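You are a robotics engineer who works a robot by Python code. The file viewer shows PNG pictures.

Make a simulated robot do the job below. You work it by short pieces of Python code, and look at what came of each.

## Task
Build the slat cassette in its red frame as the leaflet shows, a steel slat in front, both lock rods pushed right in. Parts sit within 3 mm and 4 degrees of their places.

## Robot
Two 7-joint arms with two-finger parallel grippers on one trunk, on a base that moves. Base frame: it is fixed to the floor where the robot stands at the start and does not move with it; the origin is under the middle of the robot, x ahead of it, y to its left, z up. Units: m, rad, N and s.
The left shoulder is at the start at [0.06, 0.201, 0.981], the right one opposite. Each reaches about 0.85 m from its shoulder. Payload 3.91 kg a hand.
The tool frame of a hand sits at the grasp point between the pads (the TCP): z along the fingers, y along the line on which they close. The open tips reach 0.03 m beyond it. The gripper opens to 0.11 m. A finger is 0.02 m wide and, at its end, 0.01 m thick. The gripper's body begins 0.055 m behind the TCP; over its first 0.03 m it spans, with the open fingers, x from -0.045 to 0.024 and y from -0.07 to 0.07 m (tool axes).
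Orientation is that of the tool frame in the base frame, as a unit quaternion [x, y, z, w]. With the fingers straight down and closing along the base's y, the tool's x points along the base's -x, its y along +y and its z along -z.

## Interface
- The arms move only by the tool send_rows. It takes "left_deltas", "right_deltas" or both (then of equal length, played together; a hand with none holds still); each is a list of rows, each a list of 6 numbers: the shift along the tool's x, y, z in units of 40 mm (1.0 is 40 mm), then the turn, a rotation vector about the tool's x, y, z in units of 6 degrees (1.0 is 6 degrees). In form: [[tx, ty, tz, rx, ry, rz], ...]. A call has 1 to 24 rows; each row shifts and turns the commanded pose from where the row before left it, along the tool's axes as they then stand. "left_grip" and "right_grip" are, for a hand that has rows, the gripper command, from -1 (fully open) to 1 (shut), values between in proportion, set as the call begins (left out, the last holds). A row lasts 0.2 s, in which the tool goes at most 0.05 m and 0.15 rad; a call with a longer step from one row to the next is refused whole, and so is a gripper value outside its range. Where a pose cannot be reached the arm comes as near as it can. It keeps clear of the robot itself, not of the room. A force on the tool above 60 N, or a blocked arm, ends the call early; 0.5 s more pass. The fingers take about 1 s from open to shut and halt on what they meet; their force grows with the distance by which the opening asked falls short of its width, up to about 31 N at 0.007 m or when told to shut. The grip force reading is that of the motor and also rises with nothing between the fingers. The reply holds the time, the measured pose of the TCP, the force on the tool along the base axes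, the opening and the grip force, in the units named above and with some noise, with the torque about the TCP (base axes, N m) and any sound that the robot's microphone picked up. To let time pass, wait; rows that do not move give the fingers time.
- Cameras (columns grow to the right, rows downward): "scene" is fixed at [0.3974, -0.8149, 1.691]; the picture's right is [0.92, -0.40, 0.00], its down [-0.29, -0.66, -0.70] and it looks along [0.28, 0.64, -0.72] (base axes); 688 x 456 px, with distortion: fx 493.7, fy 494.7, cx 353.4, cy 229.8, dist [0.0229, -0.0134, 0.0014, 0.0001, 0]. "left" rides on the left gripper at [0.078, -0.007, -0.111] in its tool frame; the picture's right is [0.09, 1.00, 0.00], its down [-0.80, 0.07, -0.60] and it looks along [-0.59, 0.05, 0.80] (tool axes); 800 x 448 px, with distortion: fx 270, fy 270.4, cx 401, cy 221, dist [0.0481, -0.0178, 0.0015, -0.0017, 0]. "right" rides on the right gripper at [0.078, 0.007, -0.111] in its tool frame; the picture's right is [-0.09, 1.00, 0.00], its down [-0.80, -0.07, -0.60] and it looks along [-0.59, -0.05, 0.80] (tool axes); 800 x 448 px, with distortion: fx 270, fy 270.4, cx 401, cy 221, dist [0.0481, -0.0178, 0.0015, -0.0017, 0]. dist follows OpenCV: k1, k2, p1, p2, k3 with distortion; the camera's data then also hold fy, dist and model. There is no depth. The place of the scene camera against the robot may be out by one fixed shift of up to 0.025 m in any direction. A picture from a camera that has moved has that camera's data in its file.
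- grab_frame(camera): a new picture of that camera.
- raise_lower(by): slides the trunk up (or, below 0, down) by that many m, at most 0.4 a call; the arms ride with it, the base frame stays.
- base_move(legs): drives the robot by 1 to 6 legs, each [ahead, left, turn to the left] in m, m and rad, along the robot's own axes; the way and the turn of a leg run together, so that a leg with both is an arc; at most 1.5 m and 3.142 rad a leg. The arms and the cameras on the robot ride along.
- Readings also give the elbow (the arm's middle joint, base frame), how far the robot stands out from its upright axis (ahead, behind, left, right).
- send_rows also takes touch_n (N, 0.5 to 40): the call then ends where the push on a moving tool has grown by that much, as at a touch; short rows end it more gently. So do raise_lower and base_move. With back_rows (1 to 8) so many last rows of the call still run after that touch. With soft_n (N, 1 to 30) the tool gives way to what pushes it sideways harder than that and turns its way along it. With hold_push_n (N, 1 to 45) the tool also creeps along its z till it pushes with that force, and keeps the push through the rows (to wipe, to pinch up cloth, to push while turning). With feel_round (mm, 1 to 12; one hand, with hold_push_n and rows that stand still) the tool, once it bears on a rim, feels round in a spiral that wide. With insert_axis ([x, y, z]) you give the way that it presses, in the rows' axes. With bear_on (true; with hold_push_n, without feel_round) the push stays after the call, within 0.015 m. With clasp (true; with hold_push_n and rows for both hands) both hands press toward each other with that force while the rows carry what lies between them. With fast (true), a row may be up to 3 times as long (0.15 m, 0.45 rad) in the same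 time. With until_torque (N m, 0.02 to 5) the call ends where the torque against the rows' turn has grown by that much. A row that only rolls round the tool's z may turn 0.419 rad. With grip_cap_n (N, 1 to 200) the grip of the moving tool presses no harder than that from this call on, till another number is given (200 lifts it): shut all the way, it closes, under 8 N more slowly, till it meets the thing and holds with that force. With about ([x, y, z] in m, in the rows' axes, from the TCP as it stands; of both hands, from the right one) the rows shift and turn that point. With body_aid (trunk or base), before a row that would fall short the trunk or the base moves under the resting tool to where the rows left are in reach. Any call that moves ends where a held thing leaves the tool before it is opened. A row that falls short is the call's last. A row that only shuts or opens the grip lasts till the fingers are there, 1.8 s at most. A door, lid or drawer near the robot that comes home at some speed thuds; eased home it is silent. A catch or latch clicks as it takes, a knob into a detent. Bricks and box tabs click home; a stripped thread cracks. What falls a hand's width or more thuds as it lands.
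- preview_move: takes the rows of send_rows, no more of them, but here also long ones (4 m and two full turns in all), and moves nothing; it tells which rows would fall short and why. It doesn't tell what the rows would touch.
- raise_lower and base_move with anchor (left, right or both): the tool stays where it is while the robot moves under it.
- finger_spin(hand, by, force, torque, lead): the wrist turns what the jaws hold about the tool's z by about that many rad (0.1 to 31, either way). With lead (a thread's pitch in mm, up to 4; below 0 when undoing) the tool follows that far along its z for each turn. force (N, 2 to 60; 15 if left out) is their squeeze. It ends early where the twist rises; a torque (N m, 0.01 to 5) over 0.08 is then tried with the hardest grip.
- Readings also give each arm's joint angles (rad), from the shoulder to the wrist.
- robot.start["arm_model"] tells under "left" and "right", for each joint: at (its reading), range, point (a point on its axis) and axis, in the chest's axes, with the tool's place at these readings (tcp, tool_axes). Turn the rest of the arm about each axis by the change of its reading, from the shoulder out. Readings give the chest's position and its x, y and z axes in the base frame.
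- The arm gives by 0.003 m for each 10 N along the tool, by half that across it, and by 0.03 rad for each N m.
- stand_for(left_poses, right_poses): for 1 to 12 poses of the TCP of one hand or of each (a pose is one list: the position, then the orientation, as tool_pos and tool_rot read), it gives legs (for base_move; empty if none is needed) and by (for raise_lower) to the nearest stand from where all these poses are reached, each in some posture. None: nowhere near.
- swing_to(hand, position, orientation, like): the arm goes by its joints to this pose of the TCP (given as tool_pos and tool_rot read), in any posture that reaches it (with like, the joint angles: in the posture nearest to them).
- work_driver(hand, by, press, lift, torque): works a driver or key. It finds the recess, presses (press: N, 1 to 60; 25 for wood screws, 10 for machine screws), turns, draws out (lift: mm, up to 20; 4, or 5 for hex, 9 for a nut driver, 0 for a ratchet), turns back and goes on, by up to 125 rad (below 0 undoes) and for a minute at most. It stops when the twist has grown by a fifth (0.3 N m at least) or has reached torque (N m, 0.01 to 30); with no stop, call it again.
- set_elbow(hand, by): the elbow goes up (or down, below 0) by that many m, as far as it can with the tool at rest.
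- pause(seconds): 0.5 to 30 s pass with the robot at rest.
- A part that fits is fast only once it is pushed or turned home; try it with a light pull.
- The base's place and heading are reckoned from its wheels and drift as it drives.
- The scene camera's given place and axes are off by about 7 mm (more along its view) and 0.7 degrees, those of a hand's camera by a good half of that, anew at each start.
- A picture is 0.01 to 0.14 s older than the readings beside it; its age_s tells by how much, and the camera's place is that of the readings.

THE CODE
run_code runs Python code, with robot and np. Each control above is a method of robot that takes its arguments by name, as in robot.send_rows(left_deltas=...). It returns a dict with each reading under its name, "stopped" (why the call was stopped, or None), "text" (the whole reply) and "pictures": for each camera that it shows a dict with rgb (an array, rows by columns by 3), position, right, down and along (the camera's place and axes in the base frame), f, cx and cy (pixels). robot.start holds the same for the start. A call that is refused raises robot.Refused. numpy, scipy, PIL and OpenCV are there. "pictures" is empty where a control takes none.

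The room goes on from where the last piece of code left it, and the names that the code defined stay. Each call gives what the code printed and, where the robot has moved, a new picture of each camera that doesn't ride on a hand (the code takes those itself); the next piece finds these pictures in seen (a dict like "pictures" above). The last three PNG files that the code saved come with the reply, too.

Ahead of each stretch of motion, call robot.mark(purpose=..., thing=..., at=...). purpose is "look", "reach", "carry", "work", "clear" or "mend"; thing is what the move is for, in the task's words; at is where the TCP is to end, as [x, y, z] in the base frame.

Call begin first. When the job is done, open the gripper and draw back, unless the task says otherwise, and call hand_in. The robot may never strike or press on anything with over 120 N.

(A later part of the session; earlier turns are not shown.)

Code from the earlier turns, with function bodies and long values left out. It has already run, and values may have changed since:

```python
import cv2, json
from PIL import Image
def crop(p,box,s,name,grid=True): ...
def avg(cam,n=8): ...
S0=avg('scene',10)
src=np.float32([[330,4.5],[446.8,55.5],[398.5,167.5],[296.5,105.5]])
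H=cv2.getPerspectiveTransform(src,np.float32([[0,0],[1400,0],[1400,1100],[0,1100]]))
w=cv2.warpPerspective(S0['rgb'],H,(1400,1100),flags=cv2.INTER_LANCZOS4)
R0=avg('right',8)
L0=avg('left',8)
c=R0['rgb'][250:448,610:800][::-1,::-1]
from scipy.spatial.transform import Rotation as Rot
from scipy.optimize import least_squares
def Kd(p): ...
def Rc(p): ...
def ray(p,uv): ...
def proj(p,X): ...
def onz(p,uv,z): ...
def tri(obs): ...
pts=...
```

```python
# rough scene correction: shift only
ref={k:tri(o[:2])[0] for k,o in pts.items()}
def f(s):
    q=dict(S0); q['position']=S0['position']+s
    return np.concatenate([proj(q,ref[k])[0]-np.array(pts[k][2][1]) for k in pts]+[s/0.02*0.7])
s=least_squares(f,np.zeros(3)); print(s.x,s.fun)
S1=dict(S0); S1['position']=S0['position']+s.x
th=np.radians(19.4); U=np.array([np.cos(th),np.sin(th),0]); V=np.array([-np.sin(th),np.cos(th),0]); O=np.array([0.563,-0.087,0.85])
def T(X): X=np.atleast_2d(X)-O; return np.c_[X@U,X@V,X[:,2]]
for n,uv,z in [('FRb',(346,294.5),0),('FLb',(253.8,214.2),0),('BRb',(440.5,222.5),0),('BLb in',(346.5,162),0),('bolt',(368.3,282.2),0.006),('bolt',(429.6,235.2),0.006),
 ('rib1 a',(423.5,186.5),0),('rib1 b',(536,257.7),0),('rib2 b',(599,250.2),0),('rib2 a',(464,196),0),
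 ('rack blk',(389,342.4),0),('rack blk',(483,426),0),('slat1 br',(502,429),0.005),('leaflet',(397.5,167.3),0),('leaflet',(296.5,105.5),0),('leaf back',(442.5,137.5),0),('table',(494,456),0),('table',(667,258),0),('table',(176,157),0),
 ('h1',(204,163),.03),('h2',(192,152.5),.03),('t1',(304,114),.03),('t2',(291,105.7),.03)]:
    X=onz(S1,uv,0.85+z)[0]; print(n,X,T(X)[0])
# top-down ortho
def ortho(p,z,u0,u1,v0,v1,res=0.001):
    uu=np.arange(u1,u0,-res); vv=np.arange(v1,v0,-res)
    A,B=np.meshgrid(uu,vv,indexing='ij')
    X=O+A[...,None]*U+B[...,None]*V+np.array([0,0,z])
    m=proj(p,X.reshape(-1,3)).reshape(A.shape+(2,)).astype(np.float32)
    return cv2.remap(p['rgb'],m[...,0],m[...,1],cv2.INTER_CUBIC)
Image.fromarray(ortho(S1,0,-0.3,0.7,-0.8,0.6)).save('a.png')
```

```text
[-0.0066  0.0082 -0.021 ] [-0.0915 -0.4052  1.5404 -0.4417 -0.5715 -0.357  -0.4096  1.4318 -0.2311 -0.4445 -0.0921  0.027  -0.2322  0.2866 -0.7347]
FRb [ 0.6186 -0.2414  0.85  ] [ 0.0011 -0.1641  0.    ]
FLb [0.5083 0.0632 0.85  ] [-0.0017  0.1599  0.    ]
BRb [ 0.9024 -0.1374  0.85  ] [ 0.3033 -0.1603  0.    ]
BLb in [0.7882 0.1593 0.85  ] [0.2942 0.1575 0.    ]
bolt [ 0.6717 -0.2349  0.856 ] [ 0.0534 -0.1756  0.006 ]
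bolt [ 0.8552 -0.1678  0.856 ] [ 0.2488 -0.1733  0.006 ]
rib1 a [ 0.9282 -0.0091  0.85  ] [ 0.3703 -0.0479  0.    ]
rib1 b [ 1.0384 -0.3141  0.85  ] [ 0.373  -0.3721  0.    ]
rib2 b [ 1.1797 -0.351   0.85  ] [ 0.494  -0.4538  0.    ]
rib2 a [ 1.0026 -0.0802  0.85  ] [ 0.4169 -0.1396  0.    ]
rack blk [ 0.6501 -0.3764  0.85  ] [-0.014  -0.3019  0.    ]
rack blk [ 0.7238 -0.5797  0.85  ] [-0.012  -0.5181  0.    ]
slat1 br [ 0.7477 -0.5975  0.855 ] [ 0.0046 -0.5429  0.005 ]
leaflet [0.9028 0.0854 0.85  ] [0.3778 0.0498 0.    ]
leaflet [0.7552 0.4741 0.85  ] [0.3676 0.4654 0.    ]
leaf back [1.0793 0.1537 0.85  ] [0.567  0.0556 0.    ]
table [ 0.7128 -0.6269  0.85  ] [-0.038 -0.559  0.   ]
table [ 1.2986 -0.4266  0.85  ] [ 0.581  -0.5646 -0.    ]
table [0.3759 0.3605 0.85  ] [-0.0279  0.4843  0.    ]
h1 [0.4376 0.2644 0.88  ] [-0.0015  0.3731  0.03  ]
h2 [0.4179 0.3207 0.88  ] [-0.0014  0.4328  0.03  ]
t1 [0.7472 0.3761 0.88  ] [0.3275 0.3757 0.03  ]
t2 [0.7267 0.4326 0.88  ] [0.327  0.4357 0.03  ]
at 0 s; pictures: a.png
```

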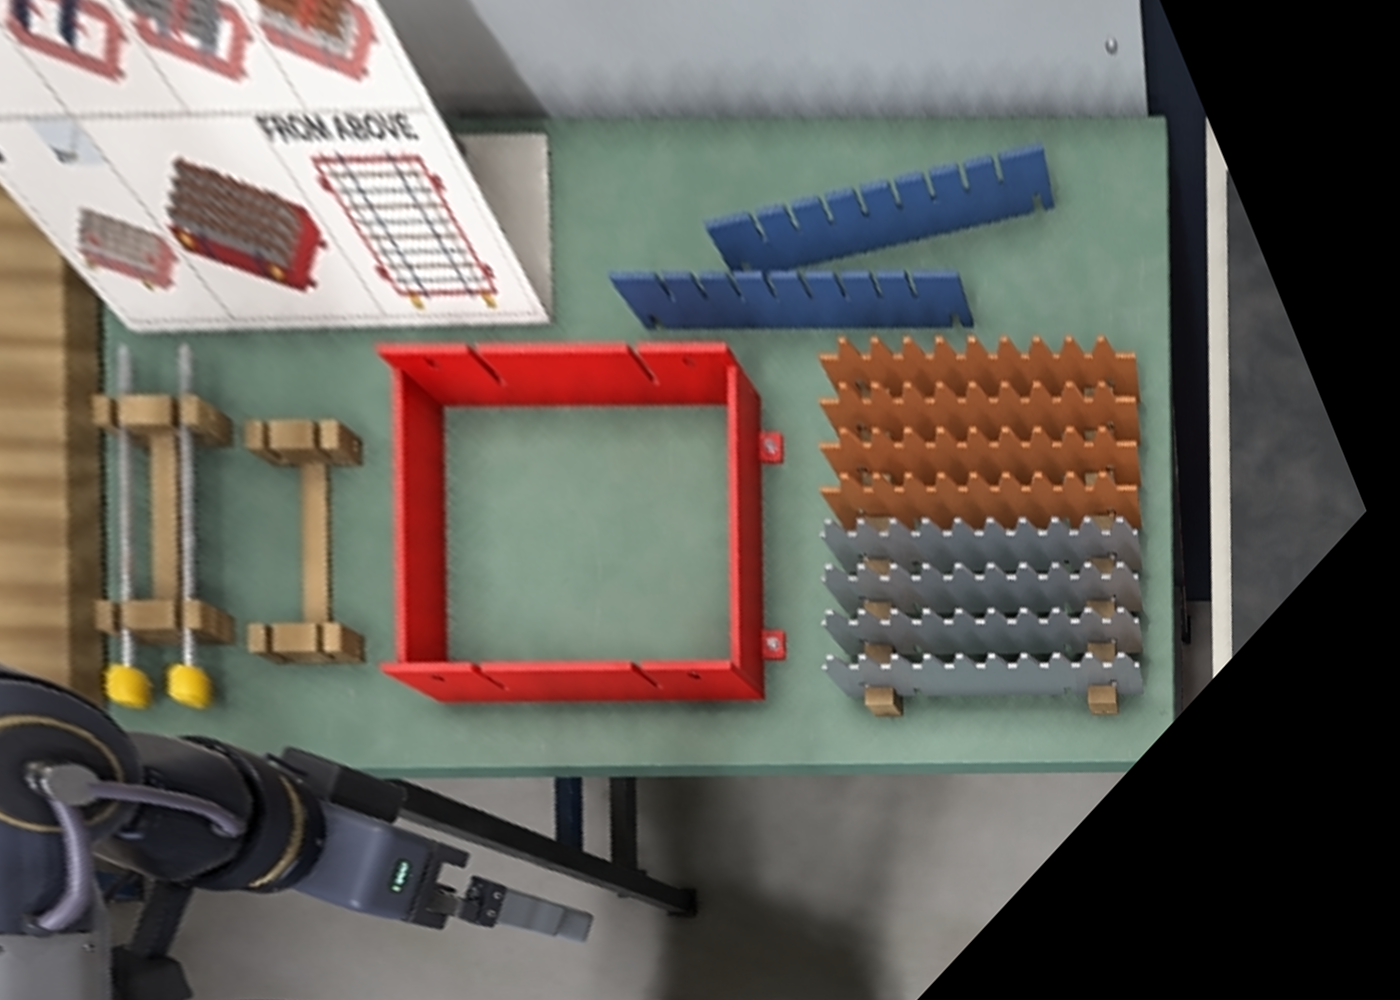

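```python
crop(S0,(0,180,330,456),4,'a.png')
def Wp(u,v,z): return O+u*U+v*V+np.array([0,0,z])
def Rdown(yaw):  # tool down; yaw 0 -> tool x = -base x
    return Rot.from_euler('z',yaw)*Rot.from_quat([0,1,0,0])
def pose(p,R): return list(map(float,p))+list(map(float,R.as_quat()))
for sgn in (1,-1):
    ps=[pose(Wp(.372,-.21,.06),Rdown(th+sgn*np.pi/2)),pose(Wp(.455,-.297,.06),Rdown(th+sgn*np.pi/2+.24)),pose(Wp(.455,-.297,.17),Rdown(th+sgn*np.pi/2+.24)),
        pose(Wp(.15,.075,.08),Rdown(th)),pose(Wp(.15,-.075,.08),Rdown(th)),pose(Wp(.005,-.395,.06),Rdown(th+sgn*np.pi/2)),pose(Wp(.035,0,.08),Rdown(th+sgn*np.pi/2)),pose(Wp(.265,0,.08),Rdown(th+sgn*np.pi/2))]
    r=robot.stand_for(right_poses=ps); print(r)
for uv in [(165,343),(195,352),(220,450),(132,352)]:
    print(uv,[onz(S1,uv,z)[0][:2] for z in (0.2,0.3,0.4)])
for uv in [(130,310),(128,260),(110,230),(128,400),(95,430)]:
    print(uv,[onz(S1,uv,z)[0][:2] for z in (0.6,0.7,0.8,0.9)])
print(T([0,0,0]))
```

```text
{'stopped': None, 'text': 'legs: [[0.45, -0.075, 0.0], [0.0, 0.0, 0.524]]\nby: -0.1', 'legs': [[0.45, -0.075, 0.0], [0.0, 0.0, 0.524]], 'by': -0.1, 'pictures': {}}
{'stopped': None, 'text': 'legs: [[0.45, -0.075, 0.0], [0.0, 0.0, 0.524]]\nby: -0.1', 'legs': [[0.45, -0.075, 0.0], [0.0, 0.0, 0.524]], 'by': -0.1, 'pictures': {}}
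(165, 343) [array([0.1599, 0.2645]), array([0.1756, 0.1916]), array([0.1913, 0.1187])]
(195, 352) [array([0.2461, 0.1897]), array([0.2559, 0.1219]), array([0.2658, 0.0541])]
(220, 450) [array([ 0.2524, -0.1572]), array([ 0.2618, -0.2014]), array([ 0.2712, -0.2456])]
(132, 352) [array([0.0545, 0.2735]), array([0.0774, 0.2001]), array([0.1002, 0.1266])]
(130, 310) [array([0.1545, 0.1089]), array([0.1766, 0.0233]), array([ 0.1987, -0.0622]), array([ 0.2208, -0.1478])]
(128, 260) [array([0.1676, 0.2887]), array([0.1884, 0.1863]), array([0.2093, 0.084 ]), array([ 0.2301, -0.0184])]
(110, 230) [array([0.1308, 0.4334]), array([0.1551, 0.3175]), array([0.1794, 0.2016]), array([0.2037, 0.0857])]
(128, 400) [array([ 0.1247, -0.1428]), array([ 0.1496, -0.2049]), array([ 0.1745, -0.2669]), array([ 0.1993, -0.329 ])]
(95, 430) [array([ 0.053 , -0.1845]), array([ 0.0845, -0.2427]), array([ 0.1161, -0.3008]), array([ 0.1477, -0.359 ])]
[[-0.5021  0.2691 -0.85  ]]
at 0 s; pictures: scene, a.png
```

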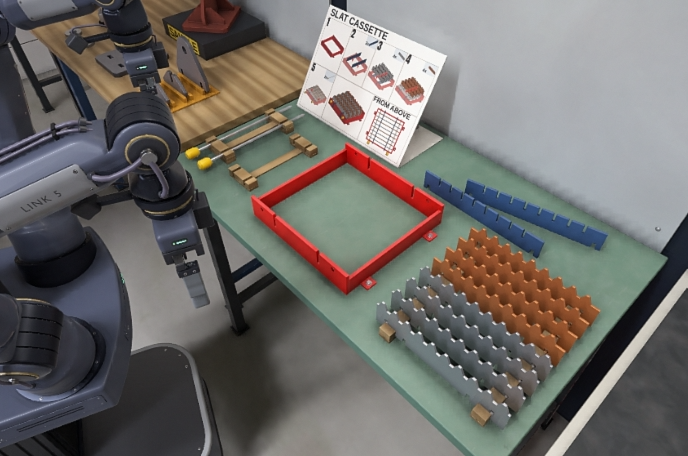

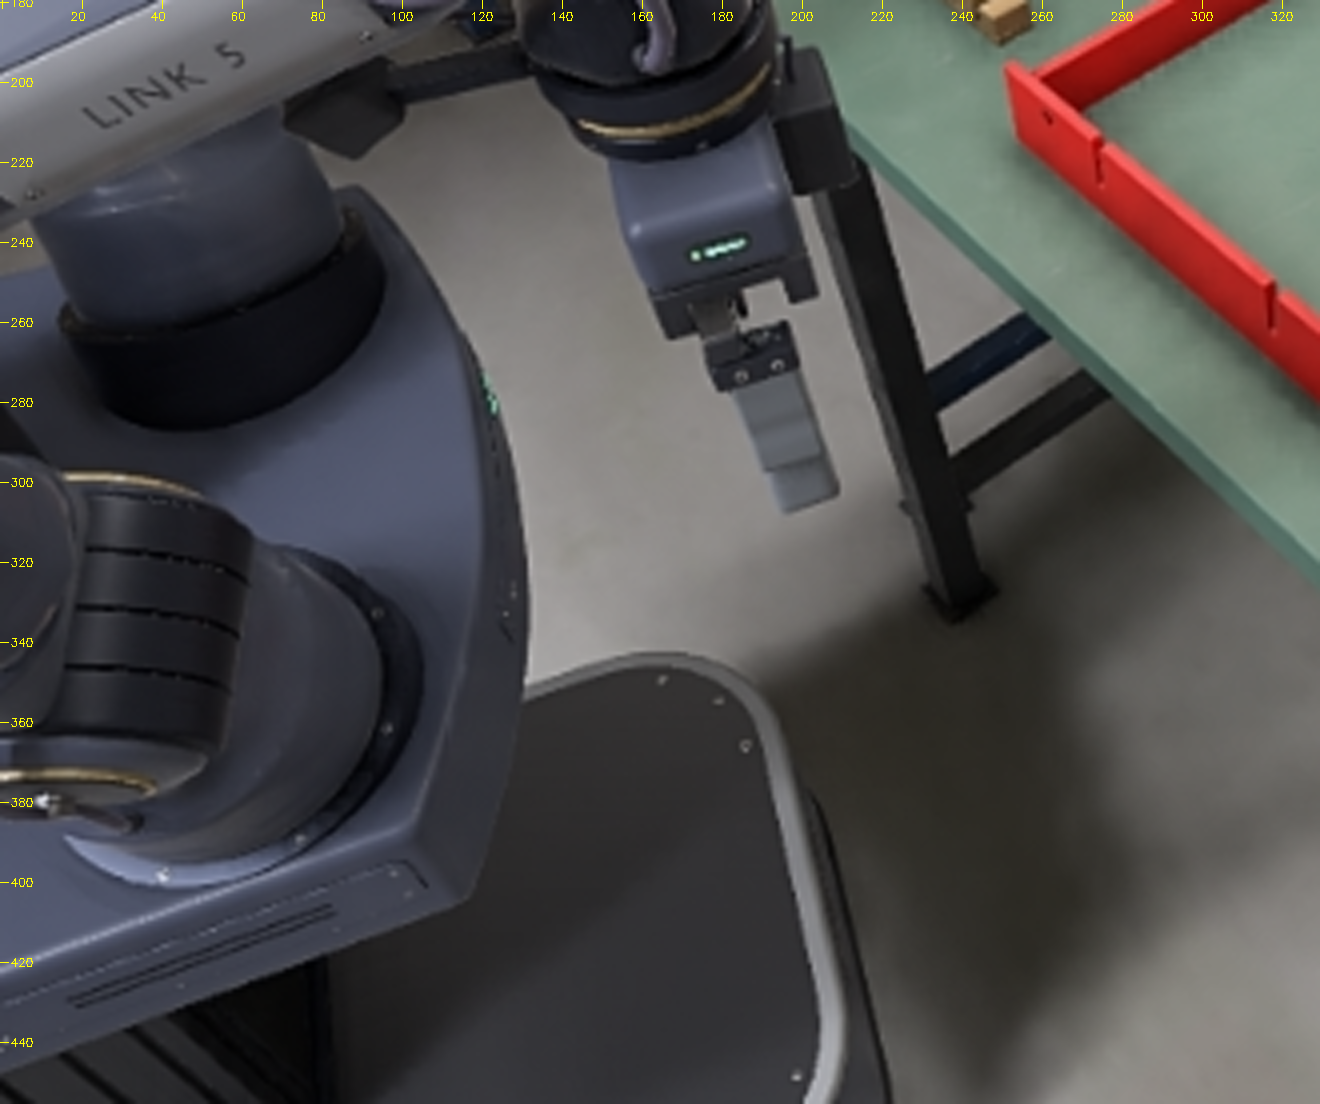

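```python
for z in (0.78,0.80,0.82,0.84,0.86):
    print(z,[onz(S1,uv,z)[0][:2] for uv in [(88,227),(107,250),(117,278),(120,310),(116,348),(103,386),(0,423)]])
for z in (0.66,0.68,0.70,0.72,0.74,0.76):
    print(z,[onz(S1,uv,z)[0][:2] for uv in [(116,404),(131,335),(0,440)]])
AM=robot.start['arm_model']
def fk(h,q,allp=False):
    m=AM[h]; R=np.eye(3); t=np.zeros(3); pts_=[]
    for i in range(7):
        a=np.array(m['axis'][i]); a=a/np.linalg.norm(a); p=np.array(m['point'][i])
        pts_.append(R@p+t)
        Ri=Rot.from_rotvec(a*(q[i]-m['at'][i])).as_matrix()
        t=t+R@(p-Ri@p); R=R@Ri
    P_=R@np.array(m['tcp'])+t; A=R@np.array(m['tool_axes']).T
    return (P_,A,pts_) if allp else (P_,A)
print(fk('right',robot.start['right_joint angles']))
```

```text
0.78 [array([0.1251, 0.2577]), array([0.1624, 0.1574]), array([0.1766, 0.0581]), array([ 0.1746, -0.0365]), array([ 0.1586, -0.1302]), array([ 0.1287, -0.2063]), array([-0.0463, -0.207 ])]
0.8 [array([0.131 , 0.2338]), array([0.1676, 0.1357]), array([0.1814, 0.0387]), array([ 0.1794, -0.0538]), array([ 0.1638, -0.1454]), array([ 0.1346, -0.2198]), array([-0.0365, -0.2204])]
0.82 [array([0.137 , 0.2098]), array([0.1727, 0.114 ]), array([0.1862, 0.0193]), array([ 0.1843, -0.0711]), array([ 0.169 , -0.1606]), array([ 0.1405, -0.2333]), array([-0.0266, -0.2339])]
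0.84 [array([0.143 , 0.1859]), array([0.1778, 0.0924]), array([ 0.191 , -0.0002]), array([ 0.1892, -0.0884]), array([ 0.1742, -0.1758]), array([ 0.1464, -0.2468]), array([-0.0168, -0.2474])]
0.86 [array([0.149, 0.162]), array([0.183 , 0.0707]), array([ 0.1958, -0.0196]), array([ 0.194 , -0.1057]), array([ 0.1794, -0.191 ]), array([ 0.1523, -0.2603]), array([-0.007 , -0.2609])]
0.66 [array([ 0.1156, -0.1791]), array([ 0.1624, -0.0169]), array([-0.1032, -0.1644])]
0.68 [array([ 0.1211, -0.1915]), array([ 0.1669, -0.0326]), array([-0.0934, -0.1771])]
0.7 [array([ 0.1265, -0.2039]), array([ 0.1715, -0.0482]), array([-0.0836, -0.1898])]
0.72 [array([ 0.132 , -0.2164]), array([ 0.176 , -0.0638]), array([-0.0738, -0.2025])]
0.74 [array([ 0.1374, -0.2288]), array([ 0.1805, -0.0795]), array([-0.064 , -0.2152])]
0.76 [array([ 0.1429, -0.2412]), array([ 0.185 , -0.0951]), array([-0.0543, -0.228 ])]
(array([ 0.3508, -0.3148,  0.193 ]), array([[-1.    ,  0.0008,  0.0014],
       [ 0.0008,  1.    ,  0.0002],
       [-0.0014,  0.0002, -1.    ]]))
at 0 s; pictures: none, as the robot has not moved
```

```python
ps=[robot.grab_frame(camera='right')['pictures']['right'] for i in range(10)]
print('noise',np.std([p['position'] for p in ps],0),np.std([p['along'] for p in ps],0))
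phi=np.radians(20); sh=np.array([-0.172,-0.245])
c,s_=np.cos(phi),np.sin(phi); R2=np.array([[c,-s_],[s_,c]])
ctr=sh-R2@np.array([0.059,-0.201]); goal=Wp(ctr[0],ctr[1],0)[:2]; w=th+phi
A=np.array([[np.sin(w)/w,-(1-np.cos(w))/w],[(1-np.cos(w))/w,np.sin(w)/w]])
leg=np.linalg.solve(A,goal-np.array([-0.0017,0.0007])); print(ctr,goal,w,leg)
ys=np.linspace(-.222,.222,21); chest=np.c_[0.186-0.974*ys**2,ys]
for t in np.linspace(0.01,1,8):
    a=w*t; At=np.array([[np.sin(a),-(1-np.cos(a))],[1-np.cos(a),np.sin(a)]])/w
    p=At@leg; Rr=np.array([[np.cos(a),-np.sin(a)],[np.sin(a),np.cos(a)]])
    C=chest@Rr.T+p; print(round(t,2),T(np.c_[C,np.zeros(21)])[:,0].max().round(3),T([*p,0])[0,:2])
def ik(h,P_,Rm,q0,wq=0.02):
    lo,hi=np.array(AM[h]['range']).T
    def f(q):
        p,A=fk(h,q); return np.r_[(p-P_)*10,Rot.from_matrix(A@Rm.T).as_rotvec()*3,(q-q0)*wq]
    s=least_squares(f,np.clip(q0,lo+1e-3,hi-1e-3),bounds=(lo,hi)); return s.x,np.linalg.norm(s.fun[:3])/10
Rb=Rot.from_euler('z',w); cb=np.r_[goal,0.9808+0.14]
q=np.array(robot.start['right_joint angles'])
for n,(u,v,z,y) in dict(r1=(.372,-.21,.05,90),pl1=(.15,.075,.06,0),r2=(.455,-.297,.05,104),r2u=(.45,-.297,.14,104),pl2=(.15,-.075,.06,0),s1=(.005,-.395,.05,90),s1u=(.005,-.395,.14,90),p1=(.035,0,.08,90),s8=(.305,-.395,.05,90),p8=(.265,0,.08,90)).items():
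    P_=Rb.inv().apply(Wp(u,v,z)-cb); Rm=(Rb.inv()*Rdown(th+np.radians(y))).as_matrix()
    q,e=ik('right',P_,Rm,q); el=fk('right',q,True)[2][3]
    print(n,q.round(2),round(e,4),T(Rb.apply(el)+cb)[0])
```

```text
noise [0. 0. 0.] [0. 0. 0.]
[-0.2962 -0.0763] [ 0.309  -0.2574] 0.6876597252857658 [ 0.2096 -0.3546]
0.01 -0.297 [-0.5013  0.265 ]
0.15 -0.292 [-0.4869  0.2086]
0.29 -0.278 [-0.467   0.1539]
0.43 -0.256 [-0.4419  0.1013]
0.58 -0.225 [-0.4119  0.0514]
0.72 -0.187 [-0.3771  0.0047]
0.86 -0.141 [-0.338  -0.0384]
1.0 -0.088 [-0.2948 -0.0775]
r1 [ 0.48  0.99  0.4   1.15 -0.78  1.08 -1.1 ] 0.0 [ 0.1265 -0.3353  0.4012]
pl1 [-0.5   0.98 -0.14  1.6  -0.3   0.74  1.  ] 0.0 [ 0.0371 -0.1025  0.4953]
r2 [ 0.44  1.21  0.1   0.51 -0.42  1.3  -1.79] 0.0001 [ 0.154  -0.3044  0.3373]
r2u [ 0.4   1.07  0.1   0.52 -0.42  1.44 -1.79] 0.0 [ 0.1406 -0.3048  0.3847]
pl2 [-0.7   0.89 -0.76  1.95  0.43  0.56  0.12] 0.0 [-0.0141 -0.0948  0.5295]
s1 [ 0.65  0.26 -0.43  2.41 -0.35  0.2  -1.93] 0.0001 [-0.0532 -0.3727  0.5607]
s1u [ 0.62 -0.13 -0.31  2.38 -0.42  0.64 -1.85] 0.0 [-0.1746 -0.3428  0.5947]
p1 [-0.79  0.75 -0.33  2.11 -0.16  0.49 -0.55] 0.0 [-0.0427 -0.1256  0.5598]
s8 [ 0.46  0.75 -0.28  1.39 -0.12  0.82 -1.79] 0.0 [ 0.0835 -0.3444  0.4688]
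p8 [-0.36  0.97 -0.32  1.38 -0.1   0.88 -0.99] 0.0 [ 0.0643 -0.1313  0.4844]
at 0 s; pictures: none, as the robot has not moved
```

```python
def show(r,keys=None):
    print(r['text'] if keys is None else {k:r.get(k) for k in keys})
robot.mark(purpose='reach',thing='blue rib',at=list(map(float,Wp(.141,-.25,.46))))
r=robot.raise_lower(by=0.14); print(r['stopped'])
r=robot.base_move(legs=[[0.2085,-0.3546,0.6877]]); show(r)
last=r
```

```text
None
clock: 4.9
left_tool_pos: [0.5408, 0.0414, 1.3305]
left_tool_rot: [-0.335, 0.942, 0.0, 0.0]
left_ft_force: [-0.8, 0.4, 0.1]
left_wrist_torque: [0.01, -0.01, 0.0]
left_gripper_width: 0.1101
left_grip_force: 0.0
left_joint angles: [-0.728, 0.241, -0.065, 1.255, -0.269, 1.857, 0.614]
left_elbow: [0.2408, 0.0185, 1.447]
right_tool_pos: [0.7874, -0.2826, 1.3143]
right_tool_rot: [-0.335, 0.942, 0.0, 0.0]
right_ft_force: [-0.9, 0.6, 0.0]
right_wrist_torque: [-0.03, -0.02, 0.0]
right_gripper_width: 0.1098
right_grip_force: 0.0
right_joint angles: [0.236, -0.031, 0.323, 1.358, -0.349, 1.829, 0.0]
right_elbow: [0.5538, -0.4759, 1.4404]
trunk travel left (down, up): [-0.564, 0.026]
robot x, y, heading: [0.3163, -0.2605, 0.683]
stands out: [0.417, 0.287, 0.342, 0.385]
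chest position: [0.3159, -0.2622, 1.1205]
chest axes: [[0.775, 0.6319, -0.0006], [-0.6319, 0.775, -0.0001], [0.0004, 0.0005, 1.0]]
at 5 s; pictures: scene
```

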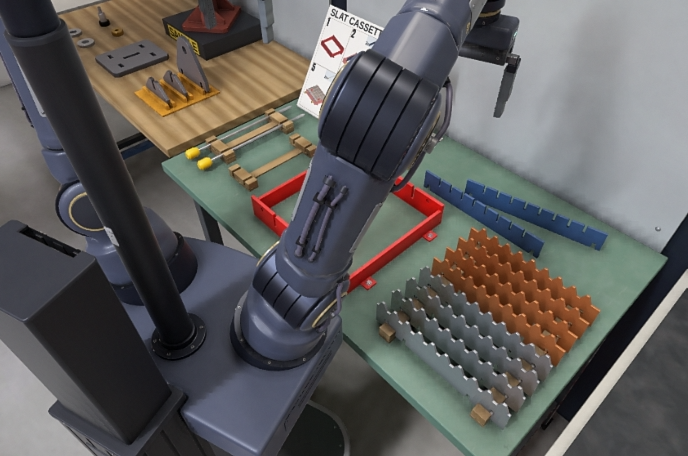

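```python
L1=avg('left',6); R1=avg('right',6); 
a=robot.grab_frame(camera='right')['pictures']['right']['rgb'].astype(float);b=robot.grab_frame(camera='right')['pictures']['right']['rgb'].astype(float); print(np.std(a-b))
print(robot.grab_frame(camera='right')['text'])
crop(L1,(0,0,800,448),1.8,'a.png'); crop(R1,(0,0,800,448),1.8,'b.png')
```

```text
3.5241027057960084
taken
at 5 s; pictures: a.png, b.png
```

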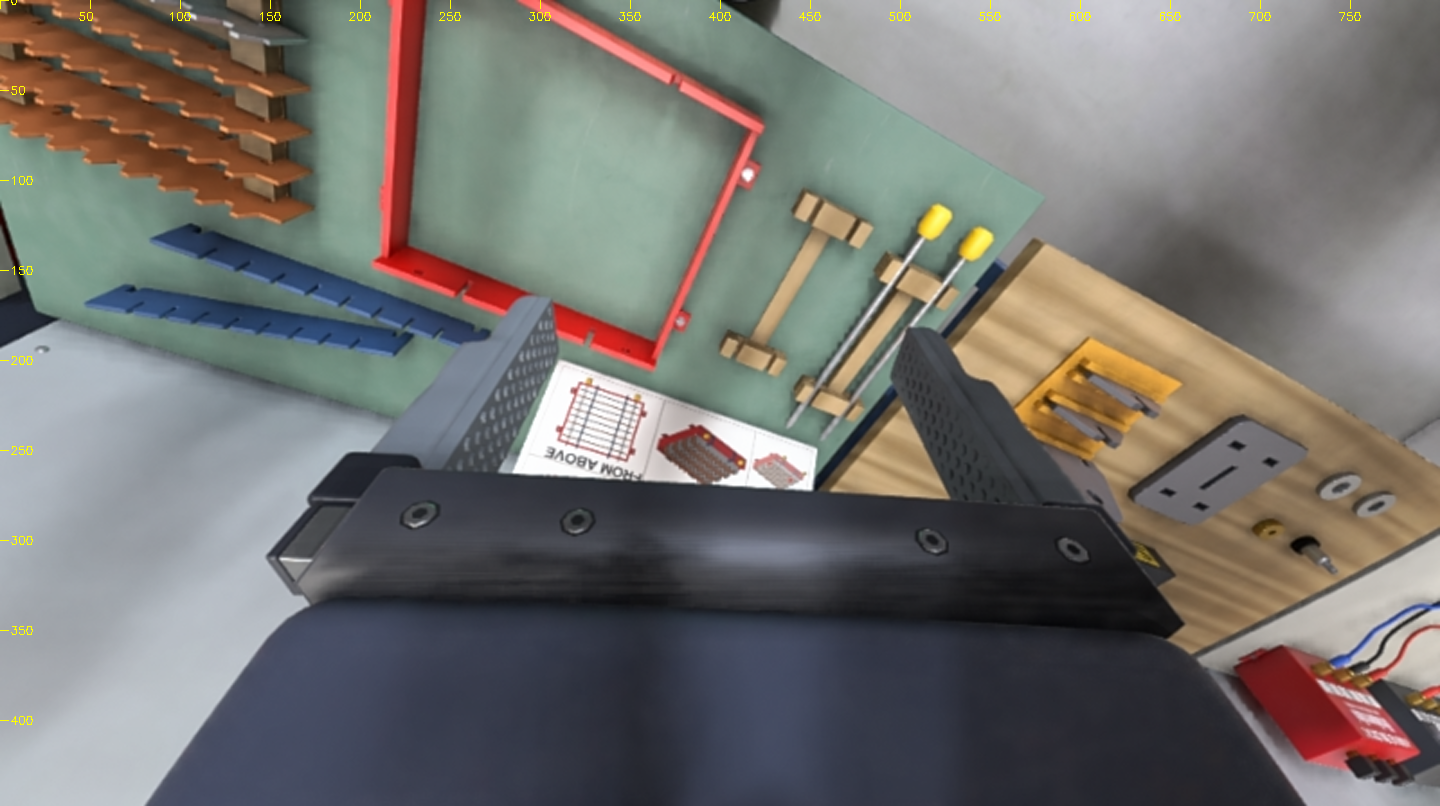

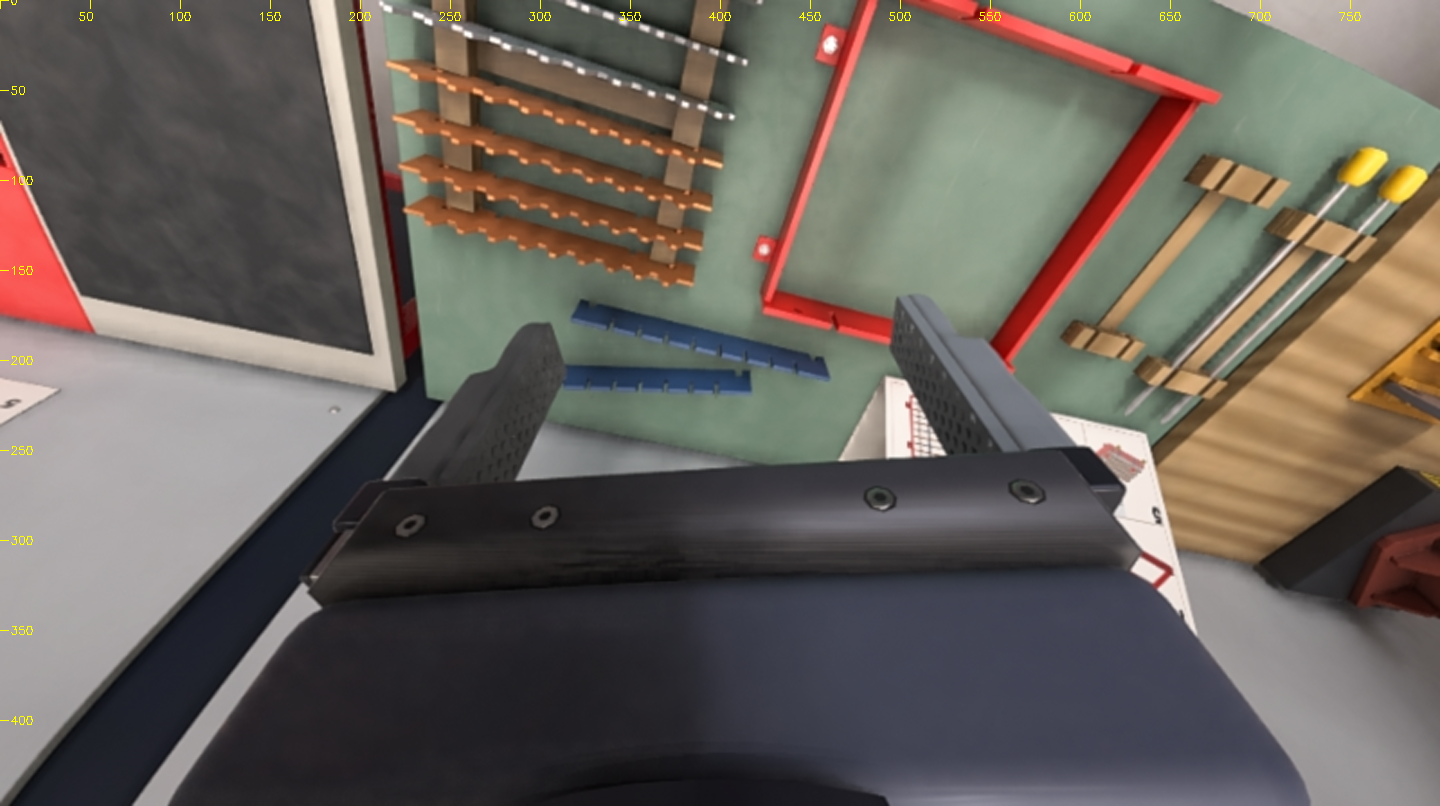

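```python
for h,p,r in [('left',L0,robot.start),('left',L1,last),('right',R0,robot.start),('right',R1,last)]:
    Rt=Rot.from_quat(r[h+'_tool_rot']); print(h,Rt.inv().apply(p['position']-np.array(r[h+'_tool_pos'])),(Rt.inv()*Rot.from_matrix(Rc(p))).as_rotvec())
def cur(h): return np.array(last[h+'_tool_pos']),Rot.from_quat(last[h+'_tool_rot'])
def rows_from(p0,R0_,poses):
    rows=[]
    for p,R in poses:
        rows.append([float(x) for x in np.r_[R0_.inv().apply(p-p0)/0.04,(R0_.inv()*R).as_rotvec()/np.radians(6)]]); p0,R0_=p,R
    return rows
def path(p0,R0_,wps,step=0.04,rstep=0.13,blend=0.03,ease=True,nmin=2):
    """dense smooth path through waypoints (corners rounded), sampled with an eased speed profile"""
    Ps=[np.array(p0)]+[np.array(w[0]) for w in wps]; Rs=[R0_]+[w[1] for w in wps]
    D=[];RR=[]
    base=Rs[0]
    rv=[np.zeros(3)]
    for i in range(1,len(Rs)): rv.append((Rs[i]*base.inv()).as_rotvec())
    X=[np.r_[Ps[i]/step,rv[i]/rstep] for i in range(len(Ps))]
    def ln(a,b): d=b-a; return max(np.linalg.norm(d[:3]),np.linalg.norm(d[3:]))
    pts_=[X[0]]
    for i in range(1,len(X)-1):
        b=blend/step
        a=X[i]+(X[i-1]-X[i])*min(0.5,b/max(ln(X[i-1],X[i]),1e-9)); c=X[i]+(X[i+1]-X[i])*min(0.5,b/max(ln(X[i+1],X[i]),1e-9))
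        for t in np.linspace(0,1,12): pts_.append((1-t)**2*a+2*t*(1-t)*X[i]+t*t*c)
    pts_.append(X[-1]); pts_=np.array(pts_)
    s=np.r_[0,np.cumsum([ln(pts_[i],pts_[i+1]) for i in range(len(pts_)-1)])]
    L=s[-1]
    n=max(nmin,int(np.ceil(L)))
    while True:
        wv=np.ones(n)
        if ease and n>=3:
            wv[0]=0.5; wv[-1]=0.4
            if n>=6: wv[-2]=0.8
        if L/wv.sum()<=1.0: break
        n+=1
    ss=np.cumsum(wv)/wv.sum()*L
    out=[]
    for x in ss:
        y=np.array([np.interp(x,s,pts_[:,k]) for k in range(6)])
        out.append((y[:3]*step,Rot.from_rotvec(y[3:]*rstep)*base))
    return out
def brief(r,h):
    p=np.array(r[h+'_tool_pos']); R=Rot.from_quat(r[h+'_tool_rot'])
    print('t',r['clock'],'stop',r['stopped'],'T',T(p)[0],'F',r[h+'_ft_force'],'M',r[h+'_wrist_torque'],'w',r[h+'_gripper_width'],'gf',r[h+'_grip_force'],'q',r[h+'_joint angles'],'chest z',r['chest position'][2], {k:v for k,v in r.items() if 'sound' in k or 'mean' in k})
def Rtab(yaw,tilt=0): # tool down with table yaw (deg); tilt (deg) swings the fingers toward the tool's -x
    return Rdown(th+np.radians(yaw))*Rot.from_rotvec([0,-np.radians(tilt),0])
RL=Rtab(-90,36); print(RL.as_matrix().T@np.array([U,V,[0,0,1]]).T)
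pL=Wp(0.13,0.24,0.23)
p0,R0_=cur('left'); pp=path(p0,R0_,[(pL,RL)],rstep=0.14); rowsL=rows_from(p0,R0_,pp); print(len(rowsL))
print(robot.preview_move(left_deltas=rowsL)['text'])
```

```text
left [ 0.0782 -0.0062 -0.1105] [-0.5156 -0.4707  1.4288]
left [ 0.0783 -0.0084 -0.1098] [-0.5134 -0.4695  1.4283]
right [ 0.0771  0.0069 -0.1119] [-0.4792 -0.5269  1.5963]
right [ 0.0784  0.007  -0.1097] [-0.4819 -0.5244  1.5949]
[[-0.      0.809  -0.5878]
 [ 1.      0.      0.    ]
 [ 0.     -0.5878 -0.809 ]]
16
every row is in reach
at 5 s; pictures: scene
```

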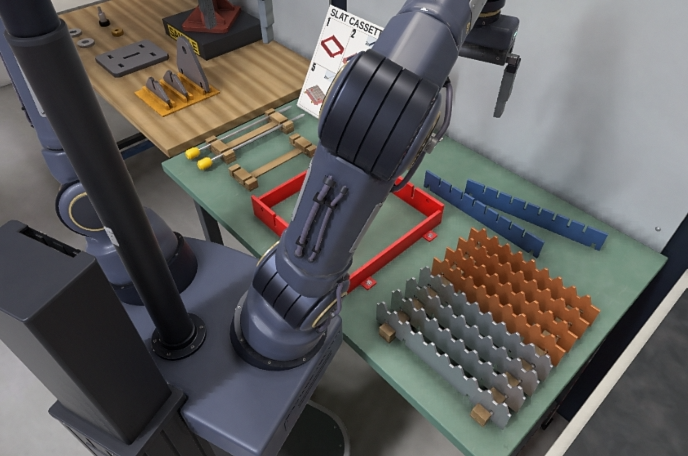

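```python
PAIRS={'left':[(robot.start,L0),(last,L1)],'right':[(robot.start,R0),(last,R1)]}
def grip(w): return float(np.clip(1-w/0.055,-1,1))
def pathn(p0,R0_,wps,n,**k):
    return path(p0,R0_,wps,nmin=n,**k)
pR=Wp(0.368,-0.21,0.16); RR_=Rtab(90)
p0,R0_=cur('right'); rowsR=rows_from(p0,R0_,pathn(p0,R0_,[(pR,RR_)],16))
print(robot.preview_move(left_deltas=rowsL,right_deltas=rowsR)['text'])
robot.mark(purpose='reach',thing='blue rib',at=list(map(float,pR)))
last=robot.send_rows(left_deltas=rowsL,right_deltas=rowsR,right_grip=grip(0.04)); brief(last,'left');brief(last,'right')
def snap(h,n=6):
    p=avg(h,n); PAIRS[h].append((last,p)); p['w']=last[h+'_gripper_width']; return p
L2=snap('left');R2=snap('right')
crop(L2,(0,0,800,448),1.8,'a.png'); crop(R2,(0,0,800,448),1.8,'b.png')
```

```text
every row is in reach
t 9.3 stop None T [0.1297 0.2401 0.2298] F [0.3, 0.2, 0.0] M [-0.02, 0.0, -0.02] w 0.1101 gf 0.1 q [0.099, 0.63, 0.079, 1.37, 0.194, 1.356, -1.97] chest z 1.1203 {}
t 9.3 stop None T [ 0.367  -0.2091  0.1582] F [-0.1, 0.0, -1.2] M [-0.02, 0.02, 0.01] w 0.0401 gf 0.1 q [0.358, 0.771, 0.305, 1.169, -0.593, 1.236, -1.161] chest z 1.1203 {}
at 9 s; pictures: scene, a.png, b.png
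```

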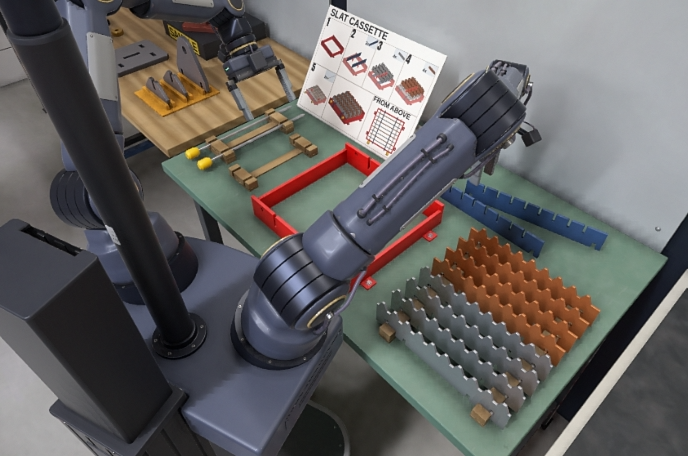

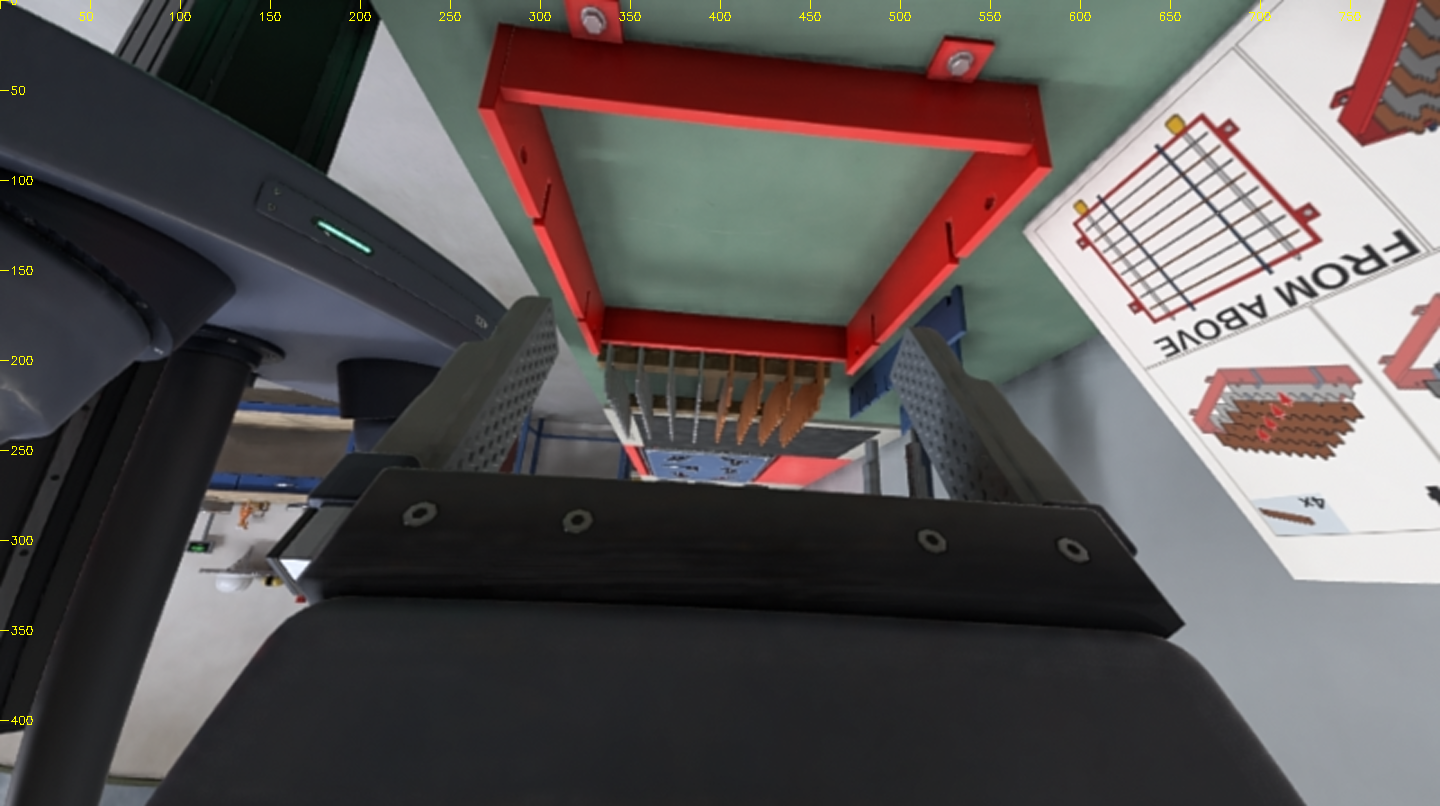

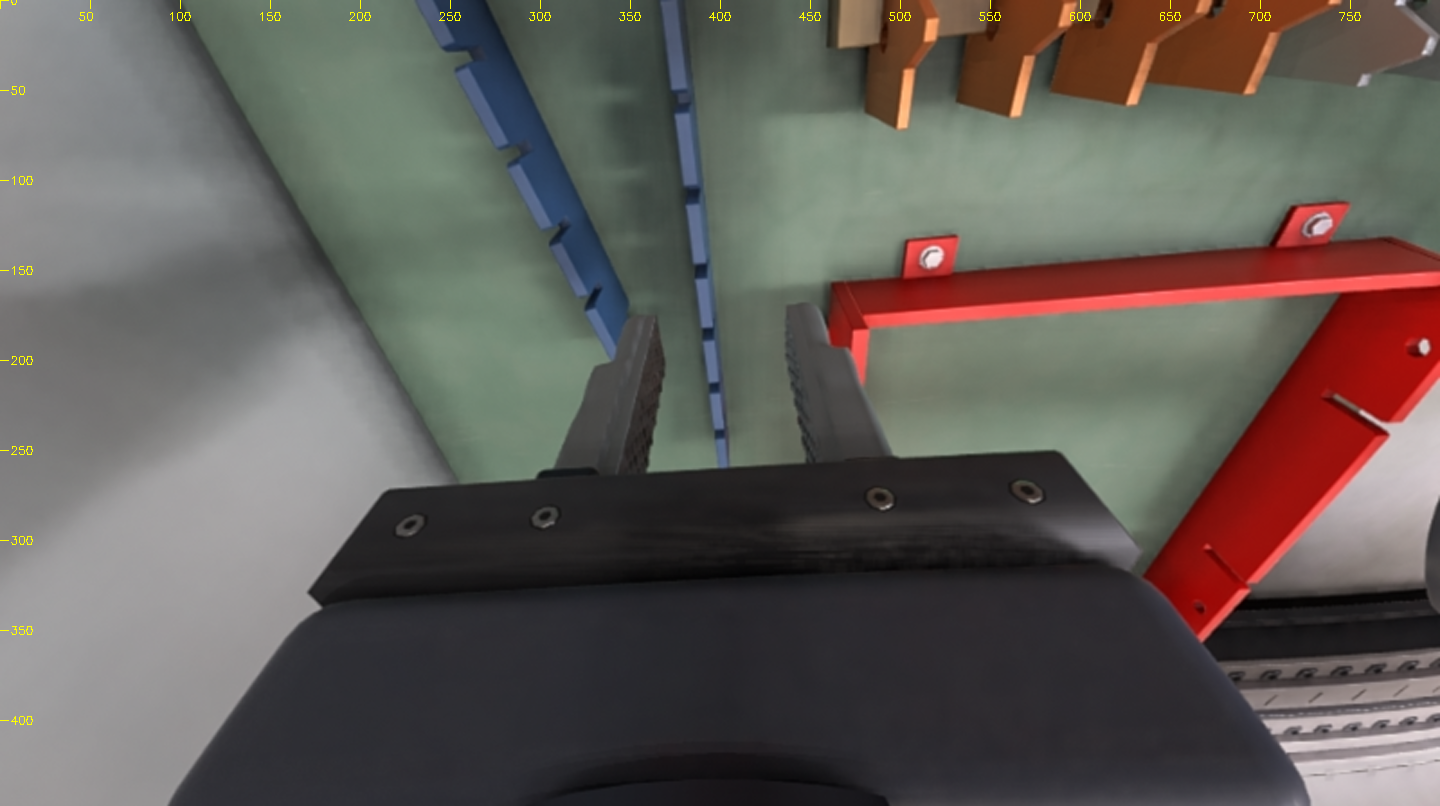

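```python
crop(R2,(660,120,800,360),5,'a.png'); crop(R2,(220,0,480,270),4.5,'b.png'); crop(L2,(255,0,600,260),4,'c.png')
```

```text
at 9 s; pictures: a.png, b.png, c.png
```

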